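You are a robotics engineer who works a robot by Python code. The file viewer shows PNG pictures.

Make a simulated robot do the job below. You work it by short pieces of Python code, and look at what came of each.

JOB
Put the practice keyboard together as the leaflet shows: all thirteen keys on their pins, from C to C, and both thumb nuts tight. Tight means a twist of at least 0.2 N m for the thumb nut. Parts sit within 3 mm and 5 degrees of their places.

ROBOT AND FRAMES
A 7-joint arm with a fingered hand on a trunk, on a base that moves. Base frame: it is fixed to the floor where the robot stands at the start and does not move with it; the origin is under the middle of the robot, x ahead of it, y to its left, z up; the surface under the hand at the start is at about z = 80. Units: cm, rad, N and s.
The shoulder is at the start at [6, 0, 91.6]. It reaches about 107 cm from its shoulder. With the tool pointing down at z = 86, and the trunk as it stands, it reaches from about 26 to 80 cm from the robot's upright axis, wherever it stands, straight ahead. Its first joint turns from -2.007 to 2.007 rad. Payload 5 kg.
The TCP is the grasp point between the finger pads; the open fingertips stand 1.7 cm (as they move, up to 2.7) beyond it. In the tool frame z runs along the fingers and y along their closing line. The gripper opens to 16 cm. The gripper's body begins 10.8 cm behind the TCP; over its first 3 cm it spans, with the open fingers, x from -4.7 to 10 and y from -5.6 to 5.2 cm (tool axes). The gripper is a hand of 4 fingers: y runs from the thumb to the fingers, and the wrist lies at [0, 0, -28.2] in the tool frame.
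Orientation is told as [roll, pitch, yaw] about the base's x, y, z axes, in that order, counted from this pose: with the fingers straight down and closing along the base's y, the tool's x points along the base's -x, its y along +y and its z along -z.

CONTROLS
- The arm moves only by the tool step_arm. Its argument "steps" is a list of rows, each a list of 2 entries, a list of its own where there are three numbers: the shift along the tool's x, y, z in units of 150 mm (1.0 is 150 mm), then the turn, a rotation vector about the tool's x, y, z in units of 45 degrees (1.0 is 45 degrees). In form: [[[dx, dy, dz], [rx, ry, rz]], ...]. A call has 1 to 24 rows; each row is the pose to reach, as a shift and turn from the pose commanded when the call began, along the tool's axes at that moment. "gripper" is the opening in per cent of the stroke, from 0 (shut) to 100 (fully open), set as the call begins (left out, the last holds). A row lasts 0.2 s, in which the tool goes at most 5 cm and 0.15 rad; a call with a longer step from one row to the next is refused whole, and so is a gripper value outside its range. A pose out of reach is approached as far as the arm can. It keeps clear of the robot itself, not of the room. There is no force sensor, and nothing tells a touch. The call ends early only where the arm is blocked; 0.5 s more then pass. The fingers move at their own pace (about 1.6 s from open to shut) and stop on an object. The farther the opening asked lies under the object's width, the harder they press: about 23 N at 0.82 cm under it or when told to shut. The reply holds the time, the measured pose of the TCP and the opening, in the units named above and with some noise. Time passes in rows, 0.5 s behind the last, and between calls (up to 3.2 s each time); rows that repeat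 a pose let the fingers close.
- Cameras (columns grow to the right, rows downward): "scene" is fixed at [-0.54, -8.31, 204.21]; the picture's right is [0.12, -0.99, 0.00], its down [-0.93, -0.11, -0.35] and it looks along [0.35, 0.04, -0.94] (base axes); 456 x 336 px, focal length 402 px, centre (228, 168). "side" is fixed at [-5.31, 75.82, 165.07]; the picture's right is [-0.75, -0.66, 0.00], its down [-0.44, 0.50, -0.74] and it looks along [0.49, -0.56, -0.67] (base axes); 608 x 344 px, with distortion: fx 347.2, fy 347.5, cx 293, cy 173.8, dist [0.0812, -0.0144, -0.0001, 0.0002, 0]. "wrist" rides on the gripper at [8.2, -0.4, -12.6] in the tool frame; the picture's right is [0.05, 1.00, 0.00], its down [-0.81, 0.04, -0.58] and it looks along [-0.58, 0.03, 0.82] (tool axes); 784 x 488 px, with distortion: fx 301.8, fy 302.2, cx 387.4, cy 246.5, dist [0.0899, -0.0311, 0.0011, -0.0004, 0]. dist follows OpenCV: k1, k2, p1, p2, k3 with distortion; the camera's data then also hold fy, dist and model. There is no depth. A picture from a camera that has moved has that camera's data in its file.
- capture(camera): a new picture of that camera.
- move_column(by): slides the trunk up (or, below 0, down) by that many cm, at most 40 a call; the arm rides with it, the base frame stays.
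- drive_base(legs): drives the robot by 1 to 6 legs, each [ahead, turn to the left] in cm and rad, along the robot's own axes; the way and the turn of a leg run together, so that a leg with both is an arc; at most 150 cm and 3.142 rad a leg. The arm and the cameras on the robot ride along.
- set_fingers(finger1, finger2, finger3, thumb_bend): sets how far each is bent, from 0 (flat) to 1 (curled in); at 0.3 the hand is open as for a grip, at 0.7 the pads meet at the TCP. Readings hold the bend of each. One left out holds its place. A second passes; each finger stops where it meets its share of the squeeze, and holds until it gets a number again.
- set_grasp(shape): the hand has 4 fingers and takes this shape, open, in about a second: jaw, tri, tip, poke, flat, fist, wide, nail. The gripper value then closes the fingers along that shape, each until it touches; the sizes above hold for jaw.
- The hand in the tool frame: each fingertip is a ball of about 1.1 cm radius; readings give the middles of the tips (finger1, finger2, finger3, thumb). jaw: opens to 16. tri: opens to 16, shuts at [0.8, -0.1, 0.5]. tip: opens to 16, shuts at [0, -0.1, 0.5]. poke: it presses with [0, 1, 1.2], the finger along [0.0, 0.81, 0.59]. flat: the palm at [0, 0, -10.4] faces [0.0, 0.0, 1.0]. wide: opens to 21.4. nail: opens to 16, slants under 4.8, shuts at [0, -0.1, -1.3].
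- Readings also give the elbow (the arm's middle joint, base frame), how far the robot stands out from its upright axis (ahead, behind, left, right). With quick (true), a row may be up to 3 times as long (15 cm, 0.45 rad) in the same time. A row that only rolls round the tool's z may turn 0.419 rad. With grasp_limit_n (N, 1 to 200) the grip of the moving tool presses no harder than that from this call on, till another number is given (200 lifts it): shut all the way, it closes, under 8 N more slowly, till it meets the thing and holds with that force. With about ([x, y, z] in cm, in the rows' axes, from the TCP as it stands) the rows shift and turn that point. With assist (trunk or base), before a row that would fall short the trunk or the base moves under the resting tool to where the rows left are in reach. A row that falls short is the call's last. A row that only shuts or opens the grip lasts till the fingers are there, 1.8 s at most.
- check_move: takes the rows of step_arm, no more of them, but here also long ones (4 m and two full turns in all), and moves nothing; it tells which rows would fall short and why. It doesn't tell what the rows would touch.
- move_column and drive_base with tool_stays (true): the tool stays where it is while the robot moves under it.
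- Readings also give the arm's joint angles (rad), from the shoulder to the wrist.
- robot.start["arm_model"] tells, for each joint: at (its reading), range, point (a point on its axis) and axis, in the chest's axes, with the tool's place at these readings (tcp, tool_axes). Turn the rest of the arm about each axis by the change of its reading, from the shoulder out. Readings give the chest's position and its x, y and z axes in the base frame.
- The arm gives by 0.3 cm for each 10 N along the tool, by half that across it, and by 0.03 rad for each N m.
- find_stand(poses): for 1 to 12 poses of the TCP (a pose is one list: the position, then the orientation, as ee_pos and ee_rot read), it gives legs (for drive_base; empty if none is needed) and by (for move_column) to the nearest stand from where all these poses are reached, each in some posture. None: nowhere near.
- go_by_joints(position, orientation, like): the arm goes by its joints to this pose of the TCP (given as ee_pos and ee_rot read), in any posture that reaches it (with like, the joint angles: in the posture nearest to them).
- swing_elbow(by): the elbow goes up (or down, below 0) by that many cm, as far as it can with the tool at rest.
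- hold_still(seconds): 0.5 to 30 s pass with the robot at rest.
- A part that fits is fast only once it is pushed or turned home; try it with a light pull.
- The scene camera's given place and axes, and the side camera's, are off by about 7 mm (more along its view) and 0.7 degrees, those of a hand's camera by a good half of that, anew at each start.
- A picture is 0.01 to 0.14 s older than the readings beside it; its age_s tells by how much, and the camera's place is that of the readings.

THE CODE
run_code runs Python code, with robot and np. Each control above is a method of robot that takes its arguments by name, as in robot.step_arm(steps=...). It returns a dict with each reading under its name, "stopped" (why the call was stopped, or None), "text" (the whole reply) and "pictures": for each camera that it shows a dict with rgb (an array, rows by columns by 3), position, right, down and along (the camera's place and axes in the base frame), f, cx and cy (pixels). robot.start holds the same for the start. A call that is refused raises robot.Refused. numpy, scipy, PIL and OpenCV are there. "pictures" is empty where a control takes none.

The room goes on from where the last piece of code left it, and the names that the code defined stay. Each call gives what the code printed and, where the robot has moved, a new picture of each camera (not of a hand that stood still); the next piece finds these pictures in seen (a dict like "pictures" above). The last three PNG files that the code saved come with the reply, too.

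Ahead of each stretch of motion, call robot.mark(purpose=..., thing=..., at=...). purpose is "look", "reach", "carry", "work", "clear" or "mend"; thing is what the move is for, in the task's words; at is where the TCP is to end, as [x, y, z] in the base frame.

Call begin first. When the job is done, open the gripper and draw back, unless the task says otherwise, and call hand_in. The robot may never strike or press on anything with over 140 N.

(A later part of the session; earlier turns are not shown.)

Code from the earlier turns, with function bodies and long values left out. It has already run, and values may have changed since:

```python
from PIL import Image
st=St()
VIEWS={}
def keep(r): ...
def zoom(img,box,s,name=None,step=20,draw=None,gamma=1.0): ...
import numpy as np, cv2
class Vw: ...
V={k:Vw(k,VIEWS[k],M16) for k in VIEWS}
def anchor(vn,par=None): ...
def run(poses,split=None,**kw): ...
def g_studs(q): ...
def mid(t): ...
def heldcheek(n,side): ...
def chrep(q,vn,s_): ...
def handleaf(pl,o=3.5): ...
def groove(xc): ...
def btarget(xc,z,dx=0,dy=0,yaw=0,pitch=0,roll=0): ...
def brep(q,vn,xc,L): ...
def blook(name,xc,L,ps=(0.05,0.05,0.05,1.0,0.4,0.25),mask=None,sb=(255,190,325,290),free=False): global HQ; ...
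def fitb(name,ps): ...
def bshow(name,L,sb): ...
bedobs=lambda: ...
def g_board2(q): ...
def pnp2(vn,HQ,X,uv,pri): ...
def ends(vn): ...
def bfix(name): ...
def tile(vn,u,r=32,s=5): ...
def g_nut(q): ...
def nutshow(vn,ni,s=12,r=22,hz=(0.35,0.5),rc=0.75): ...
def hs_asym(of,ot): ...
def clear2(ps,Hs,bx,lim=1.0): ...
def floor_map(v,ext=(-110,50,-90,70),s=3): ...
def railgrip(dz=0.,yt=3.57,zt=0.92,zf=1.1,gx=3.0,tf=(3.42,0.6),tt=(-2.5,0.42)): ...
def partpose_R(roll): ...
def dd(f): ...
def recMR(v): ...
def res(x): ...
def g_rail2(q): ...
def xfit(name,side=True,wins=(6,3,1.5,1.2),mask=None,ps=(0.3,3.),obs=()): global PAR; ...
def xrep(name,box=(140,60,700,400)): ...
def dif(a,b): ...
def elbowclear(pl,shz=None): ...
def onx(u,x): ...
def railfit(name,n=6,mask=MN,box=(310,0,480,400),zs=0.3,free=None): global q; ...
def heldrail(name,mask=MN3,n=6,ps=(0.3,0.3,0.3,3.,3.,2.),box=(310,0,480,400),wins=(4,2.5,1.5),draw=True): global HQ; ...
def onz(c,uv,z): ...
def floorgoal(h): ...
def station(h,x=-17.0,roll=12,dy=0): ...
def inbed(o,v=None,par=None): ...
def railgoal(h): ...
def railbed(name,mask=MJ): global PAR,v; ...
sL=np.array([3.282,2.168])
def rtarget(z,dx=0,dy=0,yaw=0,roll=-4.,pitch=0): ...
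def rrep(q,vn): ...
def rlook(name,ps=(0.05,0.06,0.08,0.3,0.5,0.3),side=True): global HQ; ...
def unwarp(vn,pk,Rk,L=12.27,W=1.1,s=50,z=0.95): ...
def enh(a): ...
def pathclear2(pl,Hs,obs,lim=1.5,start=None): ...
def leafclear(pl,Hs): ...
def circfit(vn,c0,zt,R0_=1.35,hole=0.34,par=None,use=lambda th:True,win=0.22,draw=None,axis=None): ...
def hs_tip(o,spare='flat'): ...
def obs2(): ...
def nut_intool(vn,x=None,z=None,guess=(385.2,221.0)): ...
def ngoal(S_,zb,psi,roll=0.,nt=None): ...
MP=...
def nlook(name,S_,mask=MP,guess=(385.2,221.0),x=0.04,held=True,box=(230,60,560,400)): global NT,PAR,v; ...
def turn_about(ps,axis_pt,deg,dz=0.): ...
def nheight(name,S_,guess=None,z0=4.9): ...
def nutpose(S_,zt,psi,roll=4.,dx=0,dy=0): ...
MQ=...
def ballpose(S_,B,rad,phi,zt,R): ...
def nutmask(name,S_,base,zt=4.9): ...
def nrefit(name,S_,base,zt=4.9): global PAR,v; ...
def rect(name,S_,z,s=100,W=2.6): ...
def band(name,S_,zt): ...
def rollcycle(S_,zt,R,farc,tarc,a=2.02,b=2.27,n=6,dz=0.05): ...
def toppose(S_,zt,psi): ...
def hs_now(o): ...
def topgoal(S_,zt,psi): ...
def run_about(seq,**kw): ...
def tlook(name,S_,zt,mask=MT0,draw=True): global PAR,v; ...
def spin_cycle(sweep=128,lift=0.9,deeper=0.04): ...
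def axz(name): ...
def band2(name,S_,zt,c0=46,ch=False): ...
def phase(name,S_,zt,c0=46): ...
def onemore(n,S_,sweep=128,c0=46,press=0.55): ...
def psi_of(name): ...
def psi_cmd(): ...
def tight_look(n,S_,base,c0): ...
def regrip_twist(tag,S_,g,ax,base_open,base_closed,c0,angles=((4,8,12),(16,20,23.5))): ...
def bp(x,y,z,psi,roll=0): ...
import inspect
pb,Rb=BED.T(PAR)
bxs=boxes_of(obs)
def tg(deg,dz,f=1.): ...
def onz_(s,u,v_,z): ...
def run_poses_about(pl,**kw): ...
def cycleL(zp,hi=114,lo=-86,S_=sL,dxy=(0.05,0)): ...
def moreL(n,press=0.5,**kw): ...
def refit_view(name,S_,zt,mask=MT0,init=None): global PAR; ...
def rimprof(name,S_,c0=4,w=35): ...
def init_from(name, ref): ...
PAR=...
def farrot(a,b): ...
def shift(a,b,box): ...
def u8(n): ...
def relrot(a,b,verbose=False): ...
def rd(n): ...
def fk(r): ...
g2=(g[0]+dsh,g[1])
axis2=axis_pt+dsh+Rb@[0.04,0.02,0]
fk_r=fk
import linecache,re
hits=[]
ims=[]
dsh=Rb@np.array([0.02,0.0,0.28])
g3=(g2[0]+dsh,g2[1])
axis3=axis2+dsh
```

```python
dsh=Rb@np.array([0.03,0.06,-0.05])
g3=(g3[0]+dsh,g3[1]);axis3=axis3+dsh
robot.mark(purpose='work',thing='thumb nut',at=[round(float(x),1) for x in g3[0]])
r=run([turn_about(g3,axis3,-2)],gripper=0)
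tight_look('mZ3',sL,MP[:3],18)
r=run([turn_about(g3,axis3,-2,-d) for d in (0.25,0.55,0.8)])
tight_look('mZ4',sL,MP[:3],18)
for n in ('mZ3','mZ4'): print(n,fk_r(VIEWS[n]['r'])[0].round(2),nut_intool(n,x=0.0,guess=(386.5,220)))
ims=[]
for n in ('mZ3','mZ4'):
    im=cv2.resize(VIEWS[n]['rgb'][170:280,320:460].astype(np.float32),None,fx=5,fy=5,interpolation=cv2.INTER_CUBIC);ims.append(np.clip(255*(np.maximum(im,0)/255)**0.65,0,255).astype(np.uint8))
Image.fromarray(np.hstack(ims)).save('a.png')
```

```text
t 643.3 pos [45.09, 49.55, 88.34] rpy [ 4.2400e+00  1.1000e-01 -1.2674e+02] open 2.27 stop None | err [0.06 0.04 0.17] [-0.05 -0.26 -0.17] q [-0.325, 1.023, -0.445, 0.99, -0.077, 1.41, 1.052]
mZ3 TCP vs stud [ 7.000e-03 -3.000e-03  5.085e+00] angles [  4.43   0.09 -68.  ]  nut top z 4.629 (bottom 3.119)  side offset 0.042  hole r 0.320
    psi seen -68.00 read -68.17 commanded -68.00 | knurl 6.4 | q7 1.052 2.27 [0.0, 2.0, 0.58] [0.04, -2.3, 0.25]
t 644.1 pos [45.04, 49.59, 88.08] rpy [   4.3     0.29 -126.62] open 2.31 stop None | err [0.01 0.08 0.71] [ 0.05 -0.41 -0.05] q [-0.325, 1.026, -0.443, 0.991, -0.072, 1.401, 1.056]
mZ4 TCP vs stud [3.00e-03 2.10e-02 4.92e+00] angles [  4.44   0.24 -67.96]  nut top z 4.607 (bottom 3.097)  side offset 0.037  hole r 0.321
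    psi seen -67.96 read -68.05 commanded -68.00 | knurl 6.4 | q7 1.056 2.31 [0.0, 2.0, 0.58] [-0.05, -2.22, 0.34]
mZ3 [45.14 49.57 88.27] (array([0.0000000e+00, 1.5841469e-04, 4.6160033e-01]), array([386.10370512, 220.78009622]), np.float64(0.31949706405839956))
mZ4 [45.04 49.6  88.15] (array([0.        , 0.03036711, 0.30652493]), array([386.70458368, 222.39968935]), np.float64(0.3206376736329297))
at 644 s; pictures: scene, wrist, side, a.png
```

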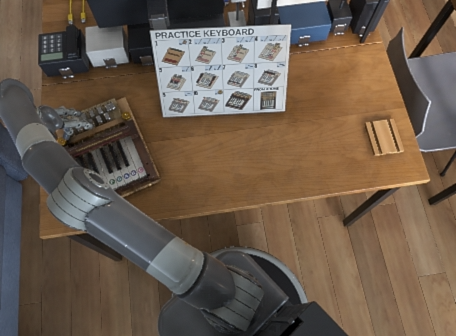

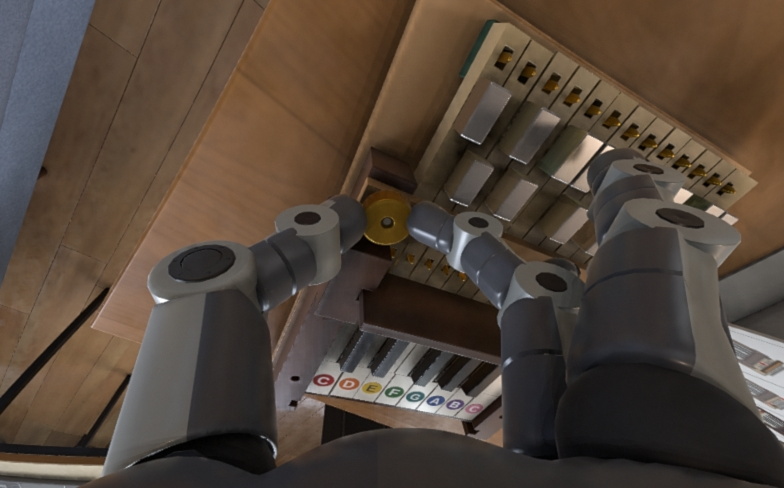

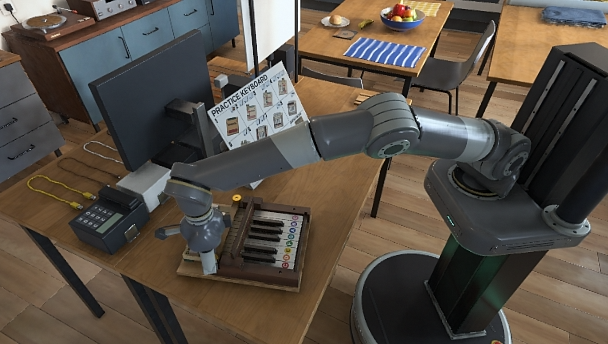

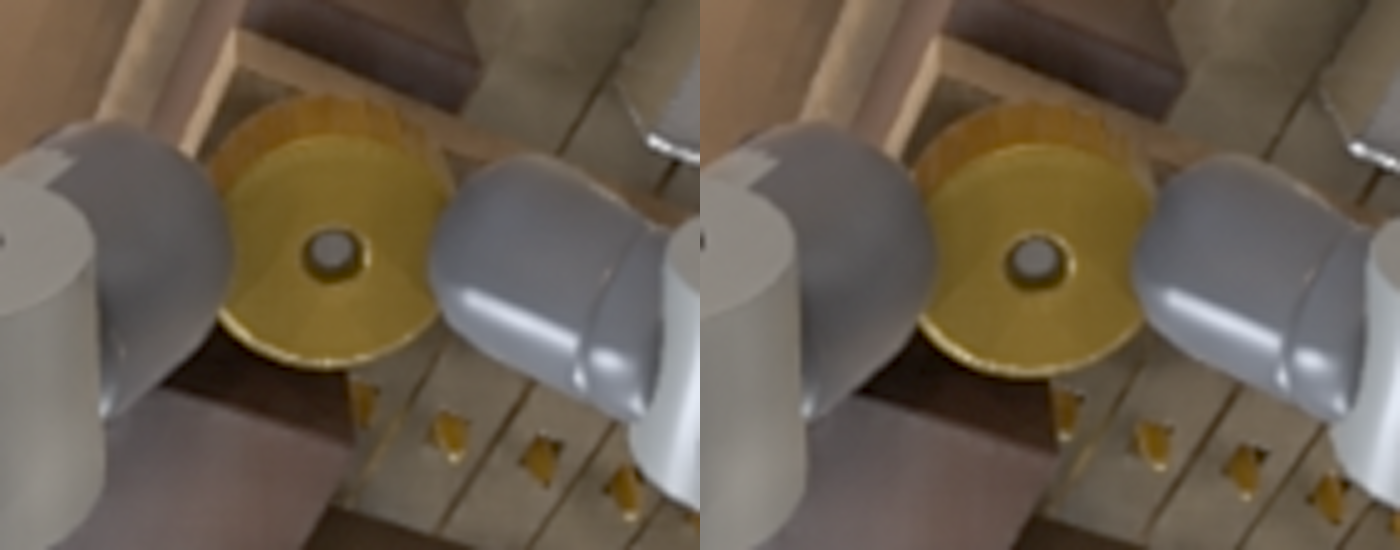

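```python
robot.mark(purpose='work',thing='thumb nut',at=[round(float(x),1) for x in g3[0]])
r=run([turn_about(g3,axis3,-2,-0.4),turn_about(g3,axis3,-2.5,-0.12)]+[turn_about(g3,axis3,-a,-0.1) for a in (5,8.5,11,12)])
tight_look('mZ5',sL,MP[:3],18)
r=run([turn_about(g3,axis3,-a,-0.1) for a in (14,17.5,20,21.5)])
tight_look('mZ6',sL,MP[:3],14)
Image.fromarray(np.vstack([band2(n,sL,4.6,14) for n in ('mY3','mZ3','mZ4','mZ5','mZ6')])).save('a.png')
```

```text
t 645.5 pos [45.07, 49.56, 88.15] rpy [   3.84    0.23 -136.25] open 2.3 stop None | err [0.04 0.05 0.08] [ 0.27 -0.05  0.32] q [-0.333, 1.038, -0.476, 0.972, -0.049, 1.438, 1.194]
mZ5 TCP vs stud [0.017 0.029 5.029] angles [  4.14  -0.09 -77.13]  nut top z 4.609 (bottom 3.099)  side offset 0.040  hole r 0.323
    psi seen -77.13 read -77.68 commanded -78.00 | knurl 6.1 | q7 1.194 2.3 [0.0, 2.0, 0.58] [-0.05, -2.22, 0.34]
t 646.6 pos [45.09, 49.56, 88.16] rpy [   4.3     0.29 -145.88] open 2.3 stop None | err [0.05 0.05 0.09] [-0.09 -0.4   0.2 ] q [-0.344, 1.058, -0.515, 0.948, -0.033, 1.475, 1.339]
mZ6 TCP vs stud [0.046 0.058 5.162] angles [  4.25   0.11 -86.79]  nut top z 4.648 (bottom 3.138)  side offset 0.013  hole r 0.320
    psi seen -86.79 read -87.30 commanded -87.50 | knurl 7.1 | q7 1.339 2.3 [0.0, 2.0, 0.58] [-0.05, -2.22, 0.34]
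at 647 s; pictures: scene, wrist, side, a.png
```

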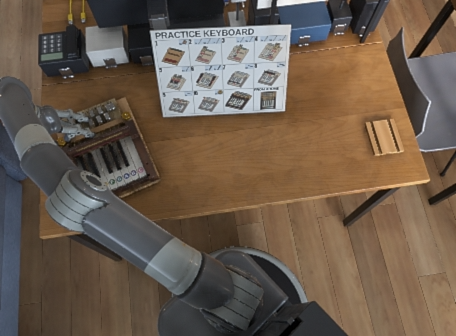

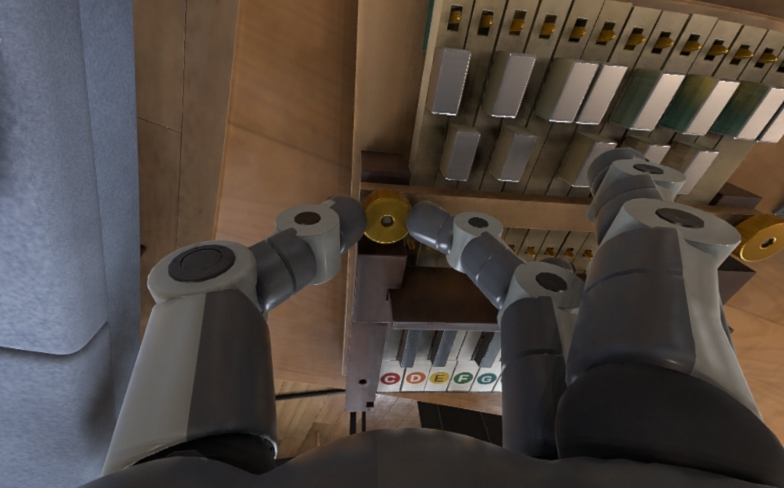

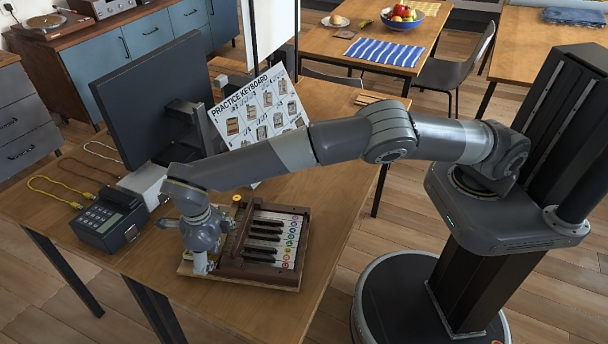

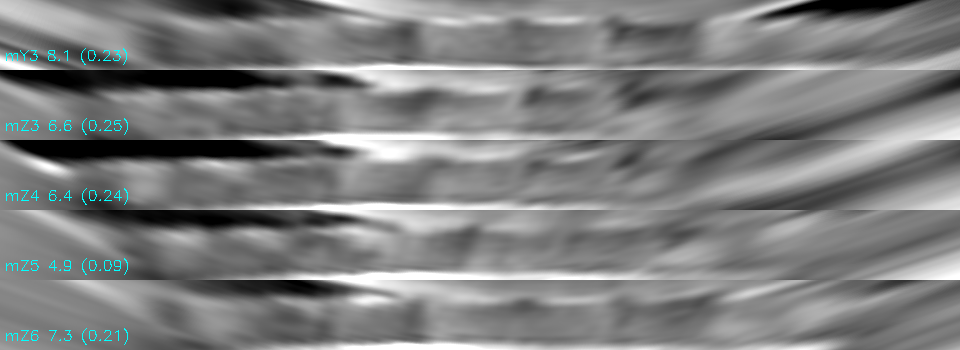

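```python
robot.mark(purpose='work',thing='thumb nut',at=[round(float(x),1) for x in g3[0]])
r=run([turn_about(g3,axis3,-21.5,-d) for d in (0.35,0.65,0.9)])
tight_look('mZ7',sL,MP[:3],14)
r=robot.hold_still(seconds=1.5);keep(r);print(r['time'])
tight_look('mZ8',sL,MP[:3],14)
for n in ('mZ6','mZ7','mZ8'): print(n,fk_r(VIEWS[n]['r'])[0].round(2),nut_intool(n,x=0.0,guess=(386.5,221)))
```

```text
t 647.5 pos [45.04, 49.6, 88.01] rpy [   4.13    0.46 -145.88] open 2.29 stop None | err [0.   0.09 0.74] [ 0.15 -0.45  0.2 ] q [-0.344, 1.061, -0.513, 0.949, -0.028, 1.466, 1.342]
mZ7 TCP vs stud [0.047 0.074 4.997] angles [  4.19   0.32 -87.41]  nut top z 4.663 (bottom 3.153)  side offset 0.008  hole r 0.320
    psi seen -87.41 read -87.30 commanded -87.50 | knurl 6.3 | q7 1.342 2.29 [0.0, 2.0, 0.58] [-0.05, -2.22, 0.34]
649.0
mZ8 TCP vs stud [0.049 0.079 4.988] angles [  4.21   0.34 -87.42]  nut top z 4.655 (bottom 3.145)  side offset 0.006  hole r 0.321
    psi seen -87.42 read -87.30 commanded -87.50 | knurl 5.4 | q7 1.342 2.29 [0.0, 2.0, 0.58] [-0.05, -2.22, 0.34]
mZ6 [45.19 49.57 88.29] (array([8.88178420e-16, 2.59345416e-02, 4.37324267e-01]), array([386.61338191, 221.05189824]), np.float64(0.3178574776578636))
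mZ7 [45.07 49.72 87.98] (array([0.        , 0.05240464, 0.25806456]), array([387.14586679, 222.92324806]), np.float64(0.31842124429294455))
mZ8 [45.07 49.72 87.96] (array([0.        , 0.05465015, 0.25070596]), array([387.19108584, 223.00192987]), np.float64(0.31922477419472073))
at 649 s; pictures: scene, wrist, side
```

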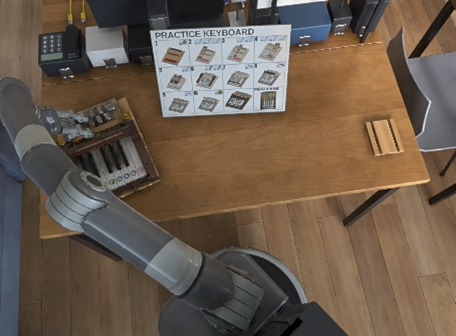

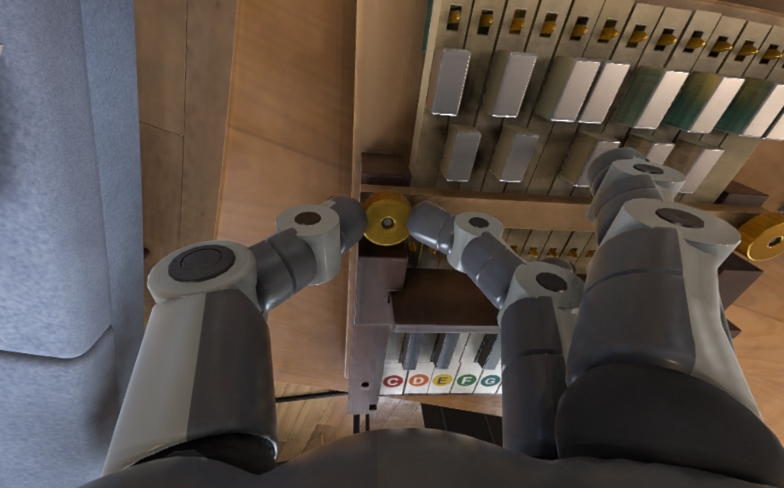

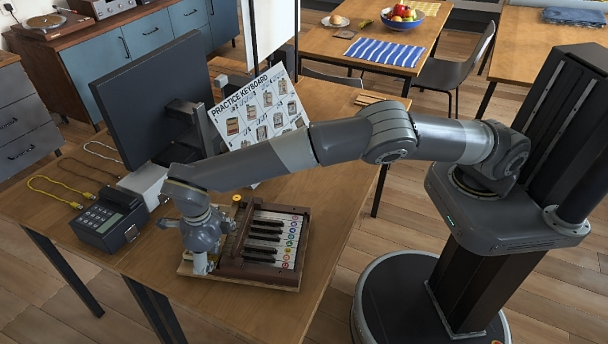

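```python
for b in ['mH','mI','mX0','mX1','mX2','mY0','mY2','mZ0','mZ1','mZ3','mZ4','mZ5','mZ6','mZ7','mZ8','nV0','nV2','nW0','nW1']:
    t=shift('mZ6',b,(290,208,326,230));f=shift('mZ6',b,(464,213,498,233))
    print(b,np.round(t,2),np.round(f,2),'gap px %.2f'%(f[0]-t[0]),VIEWS[b]['r']['opening'],VIEWS[b]['r']['bend'])
ims=[]
for n in ('mZ6','mZ8'):
    im=cv2.resize(VIEWS[n]['rgb'][170:290,280:500].astype(np.float32),None,fx=5,fy=5,interpolation=cv2.INTER_CUBIC);ims.append(np.clip(255*(np.maximum(im,0)/255)**0.65,0,255).astype(np.uint8))
d=np.clip(128+3*(ims[1].astype(int)-ims[0]),0,255).astype(np.uint8)
Image.fromarray(np.vstack([ims[1],d])).save('a.png')
```

```text
mH [-2.32 -0.41] [-0.25 -0.07] gap px 2.07 2.22 [0.27, 0.65, 0.27, 0.64]
mI [-1.8  -0.43] [ 0.25 -0.16] gap px 2.05 2.15 [0.27, 0.65, 0.27, 0.64]
mX0 [ 0.62 -0.38] [0.8  0.39] gap px 0.18 2.28 [0.14, 0.65, 0.12, 0.65]
mX1 [ 1.57 -0.46] [1.1  0.36] gap px -0.47 2.22 [0.26, 0.65, 0.27, 0.65]
mX2 [ 1.52 -0.52] [1.12 0.19] gap px -0.40 2.21 [0.26, 0.65, 0.27, 0.65]
mY0 [ 0.3  -0.48] [0.81 0.21] gap px 0.51 2.26 [0.15, 0.65, 0.16, 0.64]
mY2 [ 0.38 -0.48] [0.79 0.18] gap px 0.41 2.26 [0.27, 0.65, 0.27, 0.64]
mZ0 [ 0.83 -0.28] [0.12 0.08] gap px -0.71 2.17 [0.15, 0.65, 0.24, 0.64]
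mZ1 [ 0.92 -0.23] [0.41 0.04] gap px -0.51 2.2 [0.15, 0.65, 0.26, 0.64]
mZ3 [-0.35 -0.23] [-0.48  0.25] gap px -0.13 2.27 [0.15, 0.66, 0.15, 0.64]
mZ4 [0.05 0.02] [0.2  0.06] gap px 0.15 2.31 [0.23, 0.65, 0.26, 0.64]
mZ5 [0.06 0.05] [0.17 0.12] gap px 0.11 2.3 [0.23, 0.65, 0.27, 0.64]
mZ6 [-0.  0.] [ 0. -0.] gap px 0.00 2.3 [0.23, 0.65, 0.27, 0.64]
mZ7 [0.25 0.09] [ 0.51 -0.11] gap px 0.26 2.29 [0.23, 0.65, 0.27, 0.64]
mZ8 [0.29 0.15] [ 0.62 -0.08] gap px 0.33 2.29 [0.23, 0.65, 0.27, 0.64]
nV0 [-0.29 -0.28] [-0.03  0.06] gap px 0.26 2.24 [0.24, 0.65, 0.21, 0.64]
nV2 [-0.36 -0.31] [0.11 0.05] gap px 0.47 2.24 [0.27, 0.65, 0.26, 0.64]
nW0 [-1.38 -0.22] [0.5  0.17] gap px 1.88 2.35 [0.18, 0.65, 0.23, 0.64]
nW1 [-1.38 -0.23] [-0.38  0.21] gap px 1.00 2.35 [0.25, 0.66, 0.28, 0.64]
at 649 s; pictures: a.png
```

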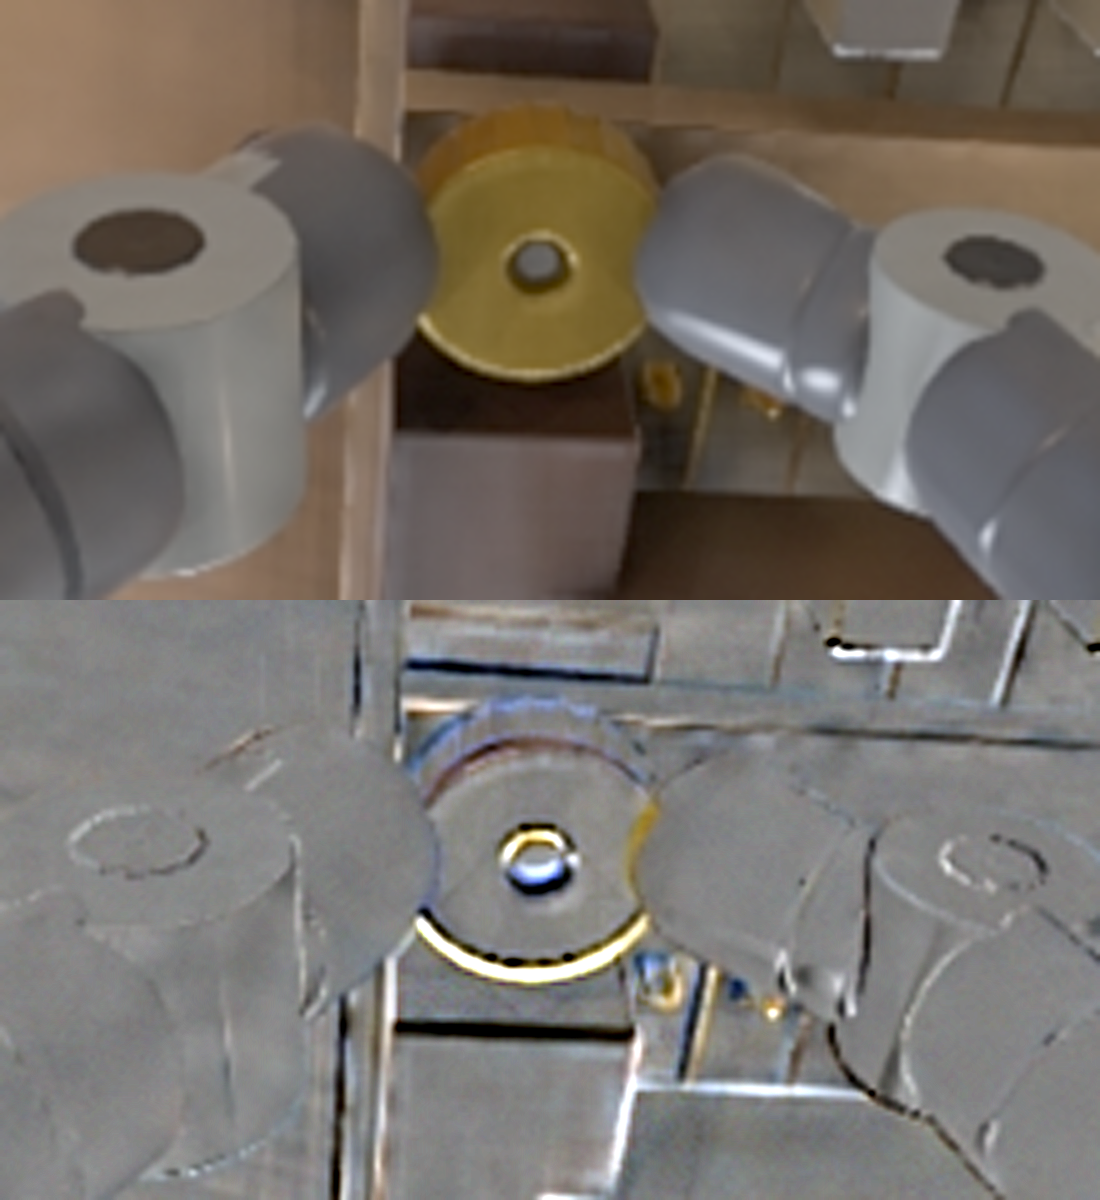

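```python
anchor_p=V['mZ6'].hand(PAR)[0];cmd6=turn_about(g3,axis3,-21.5,-0.1)
print('seen-commanded at mZ6',(Rb.T@(anchor_p-cmd6[0])).round(3), 'mZ3',(Rb.T@(V['mZ3'].hand(PAR)[0]-turn_about(g3,axis3,-2)[0])).round(3))
AB=np.array([0,-0.05,0.])
robot.mark(purpose='reach',thing='thumb nut',at=[round(float(x),1) for x in topgoal(sL,6.4,-35)[0]])
pl=[turn_about(g3,axis3,-21.5,-0.45),turn_about(g3,axis3,-21.5,-0.05),turn_about(g3,axis3,-21,0.7),nutpose(sL,6.7,-83,2.5),topgoal(sL,7.2,-77)]
r=run(pl,gripper=19)
r=run_poses_about([topgoal(sL,7.2,-70),topgoal(sL,7.2,-52),topgoal(sL,7.2,-38),topgoal(sL,7.0,-35)],gripper=4)
print(r['fingertips'])
tlook('pA',sL,4.6)
zoom(VIEWS['pA']['rgb'],(330,150,440,260),8,'b.png',10,gamma=0.7)
```

```text
seen-commanded at mZ6 [0.058 0.003 0.063] mZ3 [ 0.03  -0.055 -0.113]
t 650.5 pos [45.08, 49.55, 90.25] rpy [ 6.0000e-02  3.4000e-01 -1.3585e+02] open 3.01 stop None | err [-0.03  0.11  0.08] [ 0.2  -0.29 -0.28] q [-0.298, 0.997, -0.45, 0.986, -0.024, 1.457, 1.143]
t 651.8 pos [45.12, 49.6, 90.21] rpy [  0.17   0.34 -93.45] open 0.77 stop None | err [-0.01  0.13  0.24] [ 0.33 -0.19  0.12] q [-0.223, 0.976, -0.286, 0.984, -0.155, 1.426, 0.478]
[[2.98, 11.8, -0.97], [0.01, 0.78, 0.24], [-2.96, 11.78, -0.88], [-0.04, -1.35, 0.17]]
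pA axis point vs stud [0.086 0.036 7.011] commanded z 7.000 angles [  0.15   0.16 -34.92] med 0.42
at 652 s; pictures: scene, wrist, side, a.png, b.png
```

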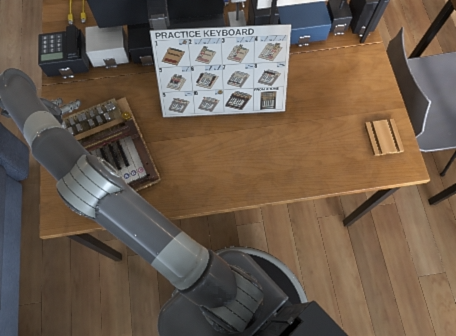

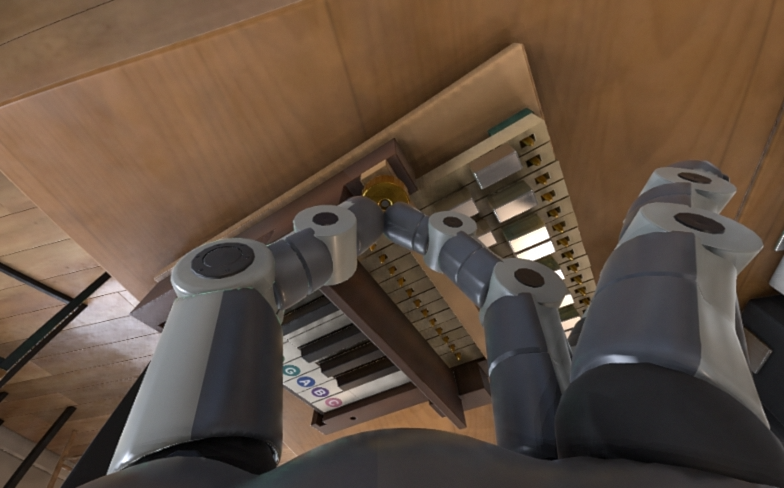

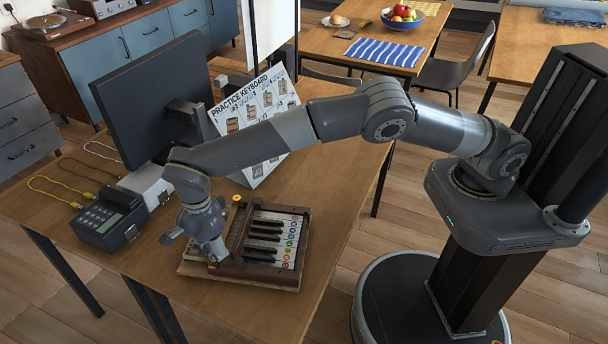

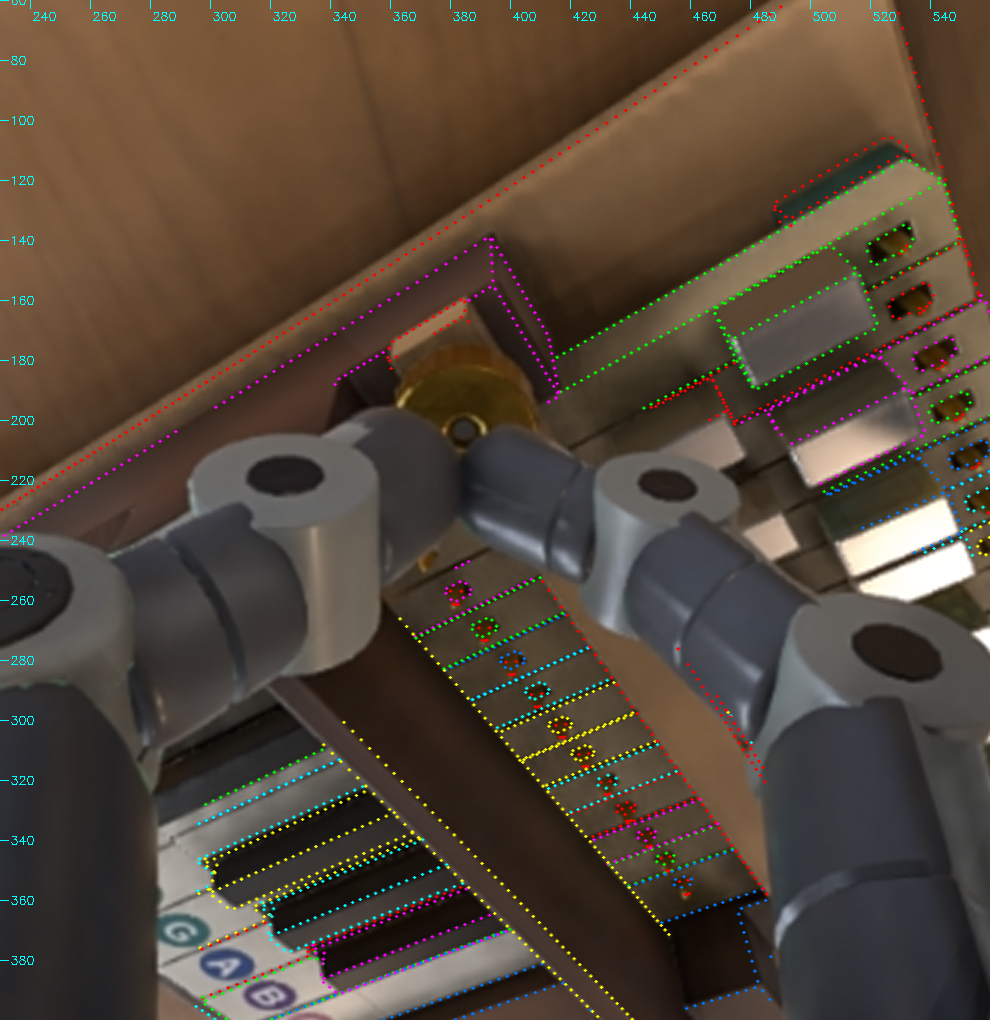

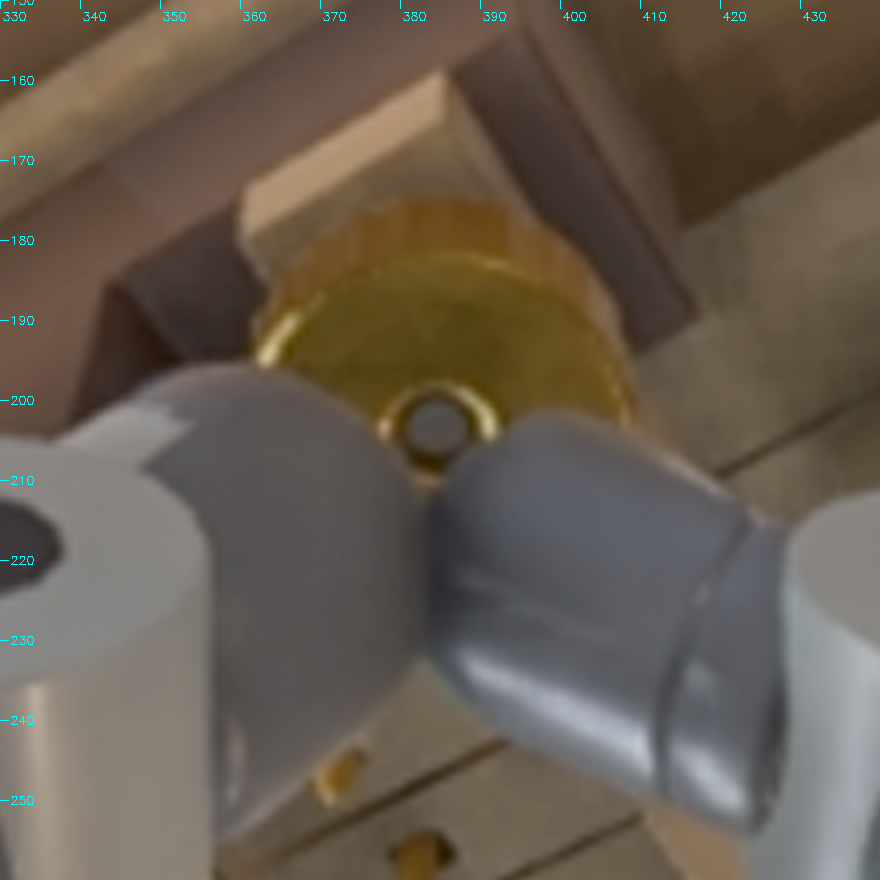

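```python
r=robot.capture(camera='wrist');print(r['text'])
zoom(r['pictures']['wrist']['rgb'],(290,160,490,290),5,'b.png',10,gamma=0.7)
for e in st.log[-60:]:
    print(e['time'],e['opening'],e['bend'],e['fingertips'][1],e['fingertips'][3])
```

```text
taken
513.3 0.04 [0.27, 0.71, 0.15, 0.71] [0.0, 0.66, 0.59] [0.02, -1.07, 0.38]
517.0 0.04 [0.27, 0.71, 0.15, 0.71] [0.0, 0.66, 0.59] [0.02, -1.07, 0.38]
520.7 0.04 [0.27, 0.71, 0.15, 0.71] [0.0, 0.66, 0.59] [0.02, -1.07, 0.38]
524.6 0.04 [0.18, 0.71, 0.11, 0.71] [0.0, 0.66, 0.59] [0.0, -1.16, 0.49]
528.4 0.04 [0.27, 0.71, 0.27, 0.71] [0.0, 0.66, 0.59] [-0.07, -1.07, 0.34]
532.1 0.04 [0.27, 0.71, 0.27, 0.71] [0.0, 0.66, 0.59] [-0.07, -1.07, 0.34]
535.8 0.04 [0.27, 0.71, 0.27, 0.71] [0.0, 0.66, 0.59] [-0.07, -1.07, 0.34]
538.0 3.23 [0.02, 0.62, 0.02, 0.62] [-0.05, 2.73, 0.64] [-0.05, -2.89, 0.39]
539.1 3.23 [0.02, 0.62, 0.02, 0.62] [-0.05, 2.73, 0.64] [-0.05, -2.89, 0.39]
540.9 2.24 [0.24, 0.65, 0.21, 0.64] [-0.03, 2.05, 0.54] [-0.03, -2.31, 0.36]
541.9 2.24 [0.27, 0.65, 0.26, 0.64] [-0.03, 2.05, 0.54] [-0.03, -2.31, 0.36]
542.8 2.24 [0.27, 0.65, 0.26, 0.64] [-0.03, 2.05, 0.54] [-0.03, -2.31, 0.36]
544.3 3.17 [0.04, 0.62, 0.02, 0.62] [-0.03, 2.7, 0.72] [0.01, -2.81, 0.37]
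545.9 3.11 [0.02, 0.62, 0.01, 0.62] [-0.03, 2.7, 0.72] [0.01, -2.81, 0.37]
547.8 2.35 [0.18, 0.65, 0.23, 0.64] [0.1, 2.08, 0.61] [0.02, -2.3, 0.3]
548.7 2.35 [0.25, 0.66, 0.28, 0.64] [0.02, 2.04, 0.62] [0.02, -2.3, 0.3]
550.4 3.87 [0.03, 0.61, 0.02, 0.6] [-0.05, 2.84, 0.48] [0.01, -3.13, 0.34]
554.8 3.87 [0.02, 0.61, 0.02, 0.6] [-0.05, 2.84, 0.48] [0.01, -3.13, 0.34]
556.4 3.87 [0.02, 0.61, 0.02, 0.6] [-0.05, 2.84, 0.48] [0.01, -3.13, 0.34]
557.3 3.9 [0.02, 0.61, 0.02, 0.6] [-0.05, 2.84, 0.48] [0.01, -3.13, 0.34]
559.2 2.52 [0.2, 0.65, 0.21, 0.63] [0.11, 2.03, 0.55] [-0.02, -2.48, 0.31]
562.9 2.52 [0.24, 0.65, 0.27, 0.63] [0.11, 2.03, 0.55] [-0.02, -2.48, 0.31]
563.8 2.32 [0.26, 0.65, 0.27, 0.64] [-0.01, 2.09, 0.58] [0.0, -2.41, 0.35]
565.0 2.22 [0.27, 0.65, 0.27, 0.64] [0.0, 2.08, 0.76] [0.0, -2.41, 0.35]
567.1 2.15 [0.27, 0.65, 0.27, 0.64] [0.0, 2.08, 0.76] [-0.02, -2.31, 0.24]
569.4 3.6 [0.01, 0.61, 0.02, 0.61] [0.03, 2.8, 0.57] [0.04, -3.03, 0.38]
574.4 0.0 [0.27, 0.71, 0.27, 0.71] [0.02, 0.88, 0.6] [0.04, -1.09, 0.28]
579.4 0.0 [0.27, 0.71, 0.27, 0.71] [0.02, 0.88, 0.6] [0.04, -1.09, 0.28]
584.3 0.0 [0.27, 0.71, 0.27, 0.71] [0.02, 0.88, 0.6] [0.04, -1.09, 0.28]
589.2 0.0 [0.27, 0.71, 0.27, 0.71] [0.02, 0.88, 0.6] [0.04, -1.09, 0.28]
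594.1 0.0 [0.27, 0.71, 0.27, 0.71] [0.02, 0.88, 0.6] [0.04, -1.09, 0.28]
599.1 0.0 [0.28, 0.71, 0.27, 0.71] [0.02, 0.88, 0.6] [0.04, -1.09, 0.28]
604.1 0.0 [0.28, 0.71, 0.27, 0.71] [0.02, 0.88, 0.6] [0.04, -1.09, 0.28]
609.1 0.0 [0.27, 0.71, 0.27, 0.71] [0.02, 0.88, 0.6] [0.02, -0.86, 0.29]
614.1 0.0 [0.27, 0.71, 0.27, 0.71] [0.02, 0.88, 0.6] [0.02, -0.86, 0.29]
617.8 0.0 [0.27, 0.71, 0.27, 0.71] [0.02, 0.88, 0.6] [0.02, -0.86, 0.29]
622.3 0.0 [0.27, 0.71, 0.27, 0.71] [0.02, 0.88, 0.6] [0.02, -0.86, 0.29]
624.2 3.23 [0.03, 0.62, 0.02, 0.62] [0.07, 2.64, 0.55] [-0.04, -2.93, 0.4]
625.0 3.23 [0.03, 0.62, 0.02, 0.62] [0.07, 2.64, 0.55] [-0.04, -2.93, 0.4]
626.3 2.28 [0.14, 0.65, 0.12, 0.65] [0.0, 2.1, 0.5] [-0.04, -2.16, 0.22]
627.4 2.22 [0.26, 0.65, 0.27, 0.65] [-0.11, 2.17, 0.64] [0.01, -2.23, 0.44]
628.5 2.21 [0.26, 0.65, 0.27, 0.65] [-0.11, 2.17, 0.64] [0.01, -2.23, 0.44]
629.8 3.05 [0.11, 0.62, 0.1, 0.62] [-0.02, 2.69, 0.55] [-0.04, -2.79, 0.47]
631.0 3.11 [0.02, 0.62, 0.02, 0.62] [-0.02, 2.69, 0.55] [-0.04, -2.79, 0.47]
632.3 2.26 [0.15, 0.65, 0.16, 0.64] [-0.01, 2.07, 0.63] [-0.02, -2.34, 0.42]
633.4 2.26 [0.27, 0.65, 0.27, 0.64] [-0.01, 2.07, 0.63] [-0.02, -2.34, 0.42]
634.6 2.26 [0.27, 0.65, 0.27, 0.64] [-0.01, 2.07, 0.63] [-0.02, -2.34, 0.42]
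635.9 3.08 [0.09, 0.62, 0.08, 0.62] [0.01, 2.57, 0.64] [0.0, -2.82, 0.44]
637.2 3.12 [0.04, 0.62, 0.02, 0.62] [0.01, 2.57, 0.64] [0.0, -2.82, 0.44]
639.3 2.17 [0.15, 0.65, 0.24, 0.64] [-0.04, 2.16, 0.61] [-0.02, -2.23, 0.29]
640.1 2.2 [0.15, 0.65, 0.26, 0.64] [-0.04, 2.16, 0.61] [-0.02, -2.23, 0.29]
642.0 2.95 [0.02, 0.62, 0.02, 0.62] [0.01, 2.53, 0.72] [0.02, -2.72, 0.38]
643.3 2.27 [0.15, 0.66, 0.15, 0.64] [0.0, 2.0, 0.58] [0.04, -2.3, 0.25]
644.1 2.31 [0.23, 0.65, 0.26, 0.64] [0.0, 2.0, 0.58] [-0.05, -2.22, 0.34]
645.5 2.3 [0.23, 0.65, 0.27, 0.64] [0.0, 2.0, 0.58] [-0.05, -2.22, 0.34]
646.6 2.3 [0.23, 0.65, 0.27, 0.64] [0.0, 2.0, 0.58] [-0.05, -2.22, 0.34]
647.5 2.29 [0.23, 0.65, 0.27, 0.64] [0.0, 2.0, 0.58] [-0.05, -2.22, 0.34]
649.0 2.29 [0.23, 0.65, 0.27, 0.64] [0.0, 2.0, 0.58] [-0.05, -2.22, 0.34]
650.5 3.01 [0.04, 0.63, 0.03, 0.62] [0.04, 2.54, 0.6] [0.01, -2.88, 0.43]
651.8 0.77 [0.06, 0.72, 0.06, 0.68] [0.01, 0.78, 0.24] [-0.04, -1.35, 0.17]
at 652 s; pictures: b.png
```

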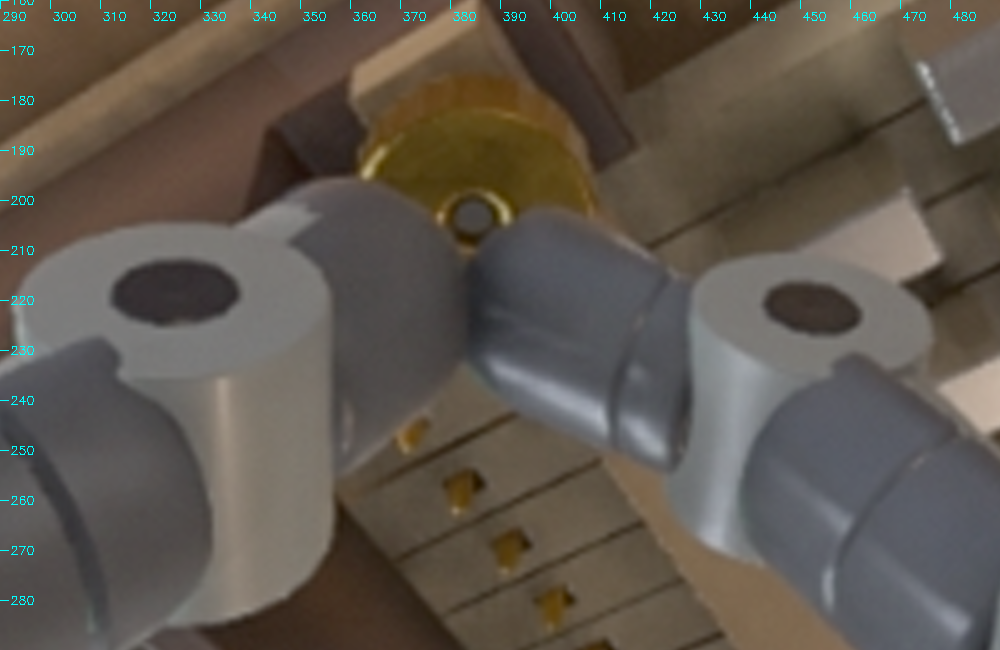

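```python
anchor('pA')
robot.mark(purpose='reach',thing='thumb nut',at=[round(float(x),1) for x in topgoal(sL,6.4,-35)[0]])
r=run([topgoal(sL,6.9,-35),topgoal(sL,6.75,-35),topgoal(sL,6.65,-35)],gripper=7)
print(r['fingertips'],r['bend'])
tlook('pB',sL,4.6)
zoom(VIEWS['pB']['rgb'],(290,160,490,290),5,'b.png',10,gamma=0.7)
```

```text
anchor shift [0.054 0.076 0.012] rot [ 0.15 -0.16  0.08]
t 652.8 pos [45.21, 49.52, 89.92] rpy [-6.000e-02 -1.100e-01 -9.356e+01] open 1.04 stop None | err [0.08 0.05 0.3 ] [-0.11  0.06  0.01] q [-0.222, 0.983, -0.288, 0.979, -0.157, 1.435, 0.476]
[[2.98, 12.37, -1.4], [0.0, 1.66, 0.5], [-3.0, 12.53, -1.46], [0.06, -1.77, 0.44]] [0.02, 0.67, 0.01, 0.68]
pB axis point vs stud [ 0.044 -0.073  6.675] commanded z 6.650 angles [ -0.12  -0.3  -35.11] med 0.41
at 653 s; pictures: scene, wrist, side, a.png, b.png
```

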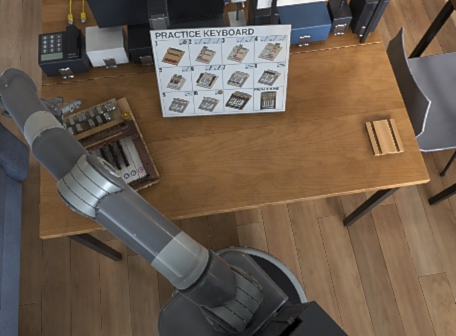

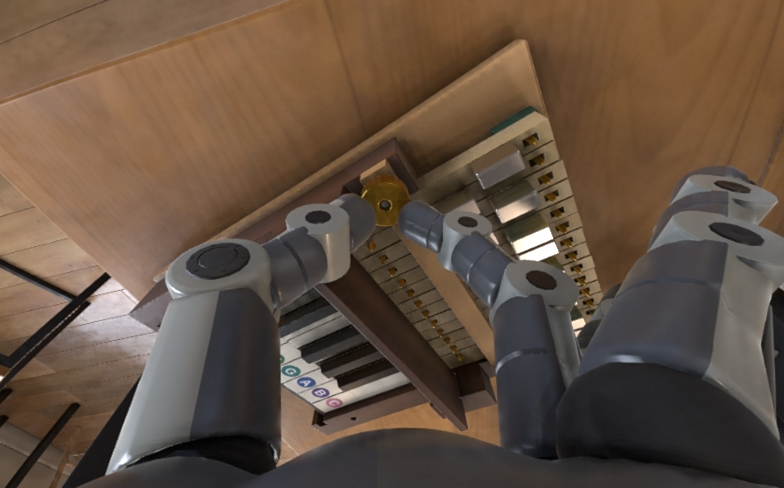

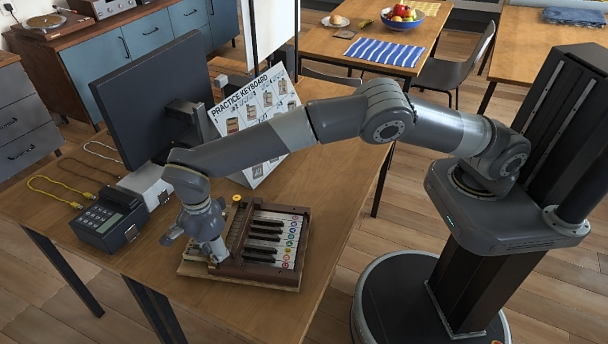

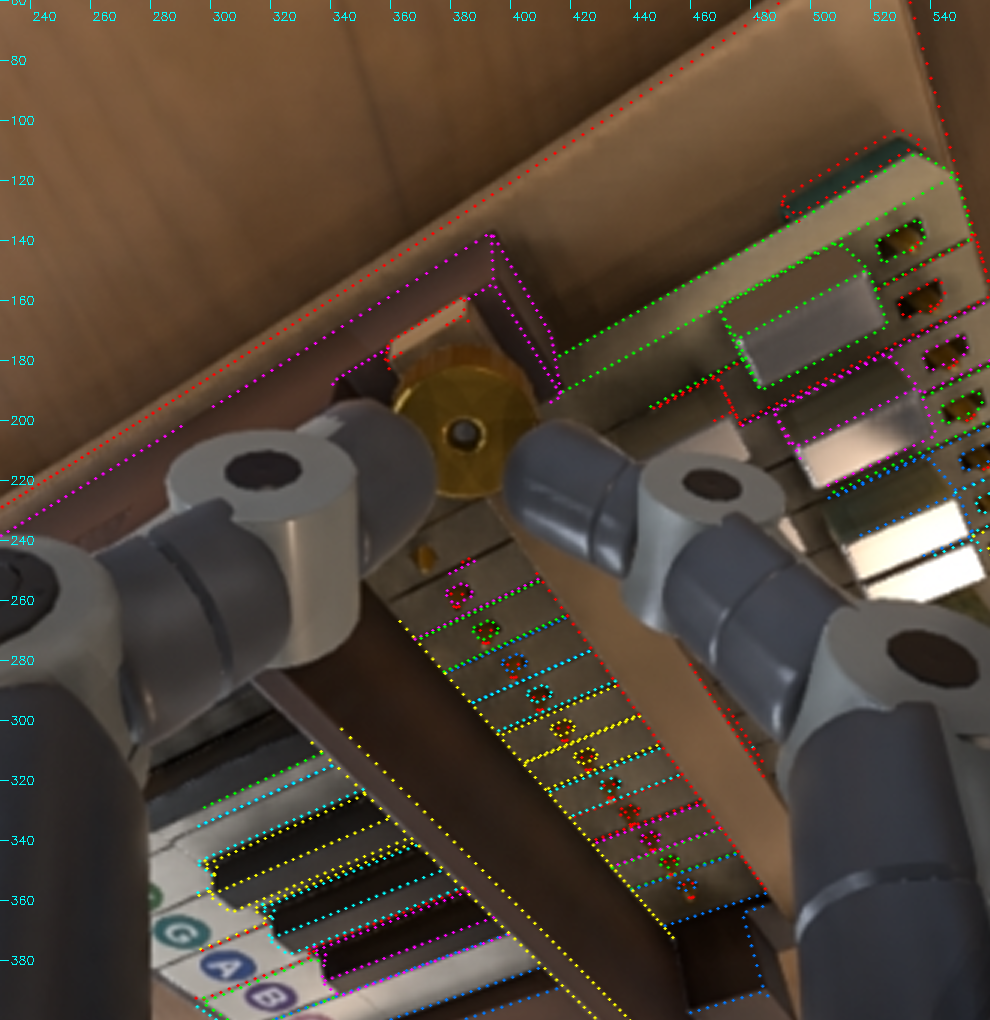

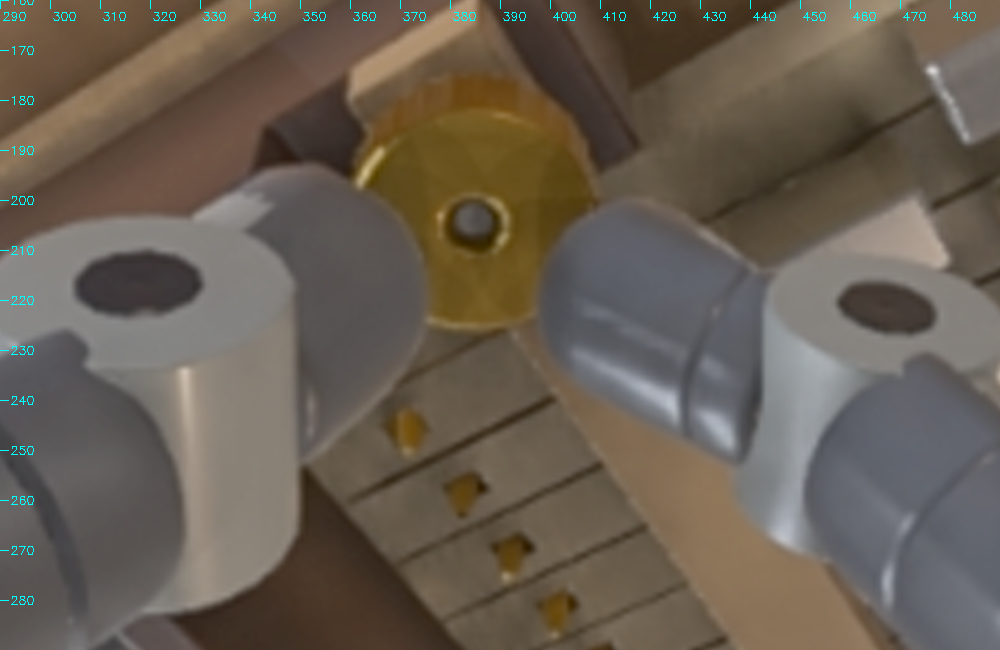

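```python
for psi in (-35,-42,-48,-55): print(psi,[clear2(topgoal(sL,z,psi),hs_tip(1.1,'flat'),bxs,lim=0.9) for z in (6.2,5.9)])
SW=np.array(sL)+[-0.03,0.05]
robot.mark(purpose='work',thing='thumb nut',at=[round(float(x),1) for x in topgoal(sL,6.2,-88)[0]])
r=run([topgoal(SW,6.55,-39),topgoal(SW,6.35,-42),topgoal(SW,6.0,-42),topgoal(SW,5.6,-42),topgoal(SW,5.35,-42)])
print(r['fingertips'],r['opening'])
tlook('pC',sL,4.6,mask=MP)
zoom(VIEWS['pC']['rgb'],(290,160,490,290),5,'b.png',10,gamma=0.7)
Image.fromarray(np.vstack([band2(n,sL,4.6,40) for n in ('pA','pB','pC')])).save('c.png')
```

```text
-35 [{'scL': (0.09, 'T')}, {'scL': (-0.14, 'T')}]
-42 [{'scL': (0.18, 'T')}, {'scL': (-0.04, 'T')}]
-48 [{'scL': (0.26, 'T')}, {'scL': (0.06, 'T')}]
-55 [{'scL': (0.39, 'T')}, {'scL': (0.21, 'T')}]
t 654.1 pos [45.24, 49.46, 89.18] rpy [   0.29    0.17 -100.78] open 1.16 stop None | err [ 0.16 -0.03  0.86] [ 0.12 -0.31 -0.21] q [-0.236, 0.993, -0.312, 0.986, -0.127, 1.414, 0.599]
[[2.98, 12.37, -1.4], [-0.01, 1.47, 0.53], [-3.0, 12.53, -1.46], [0.06, -1.77, 0.44]] 1.16
pC axis point vs stud [ 0.062 -0.048  6.068] commanded z 5.350 angles [ 2.100e-01  3.000e-02 -4.229e+01] med 0.39
at 654 s; pictures: scene, wrist, side, a.png, b.png, c.png
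```

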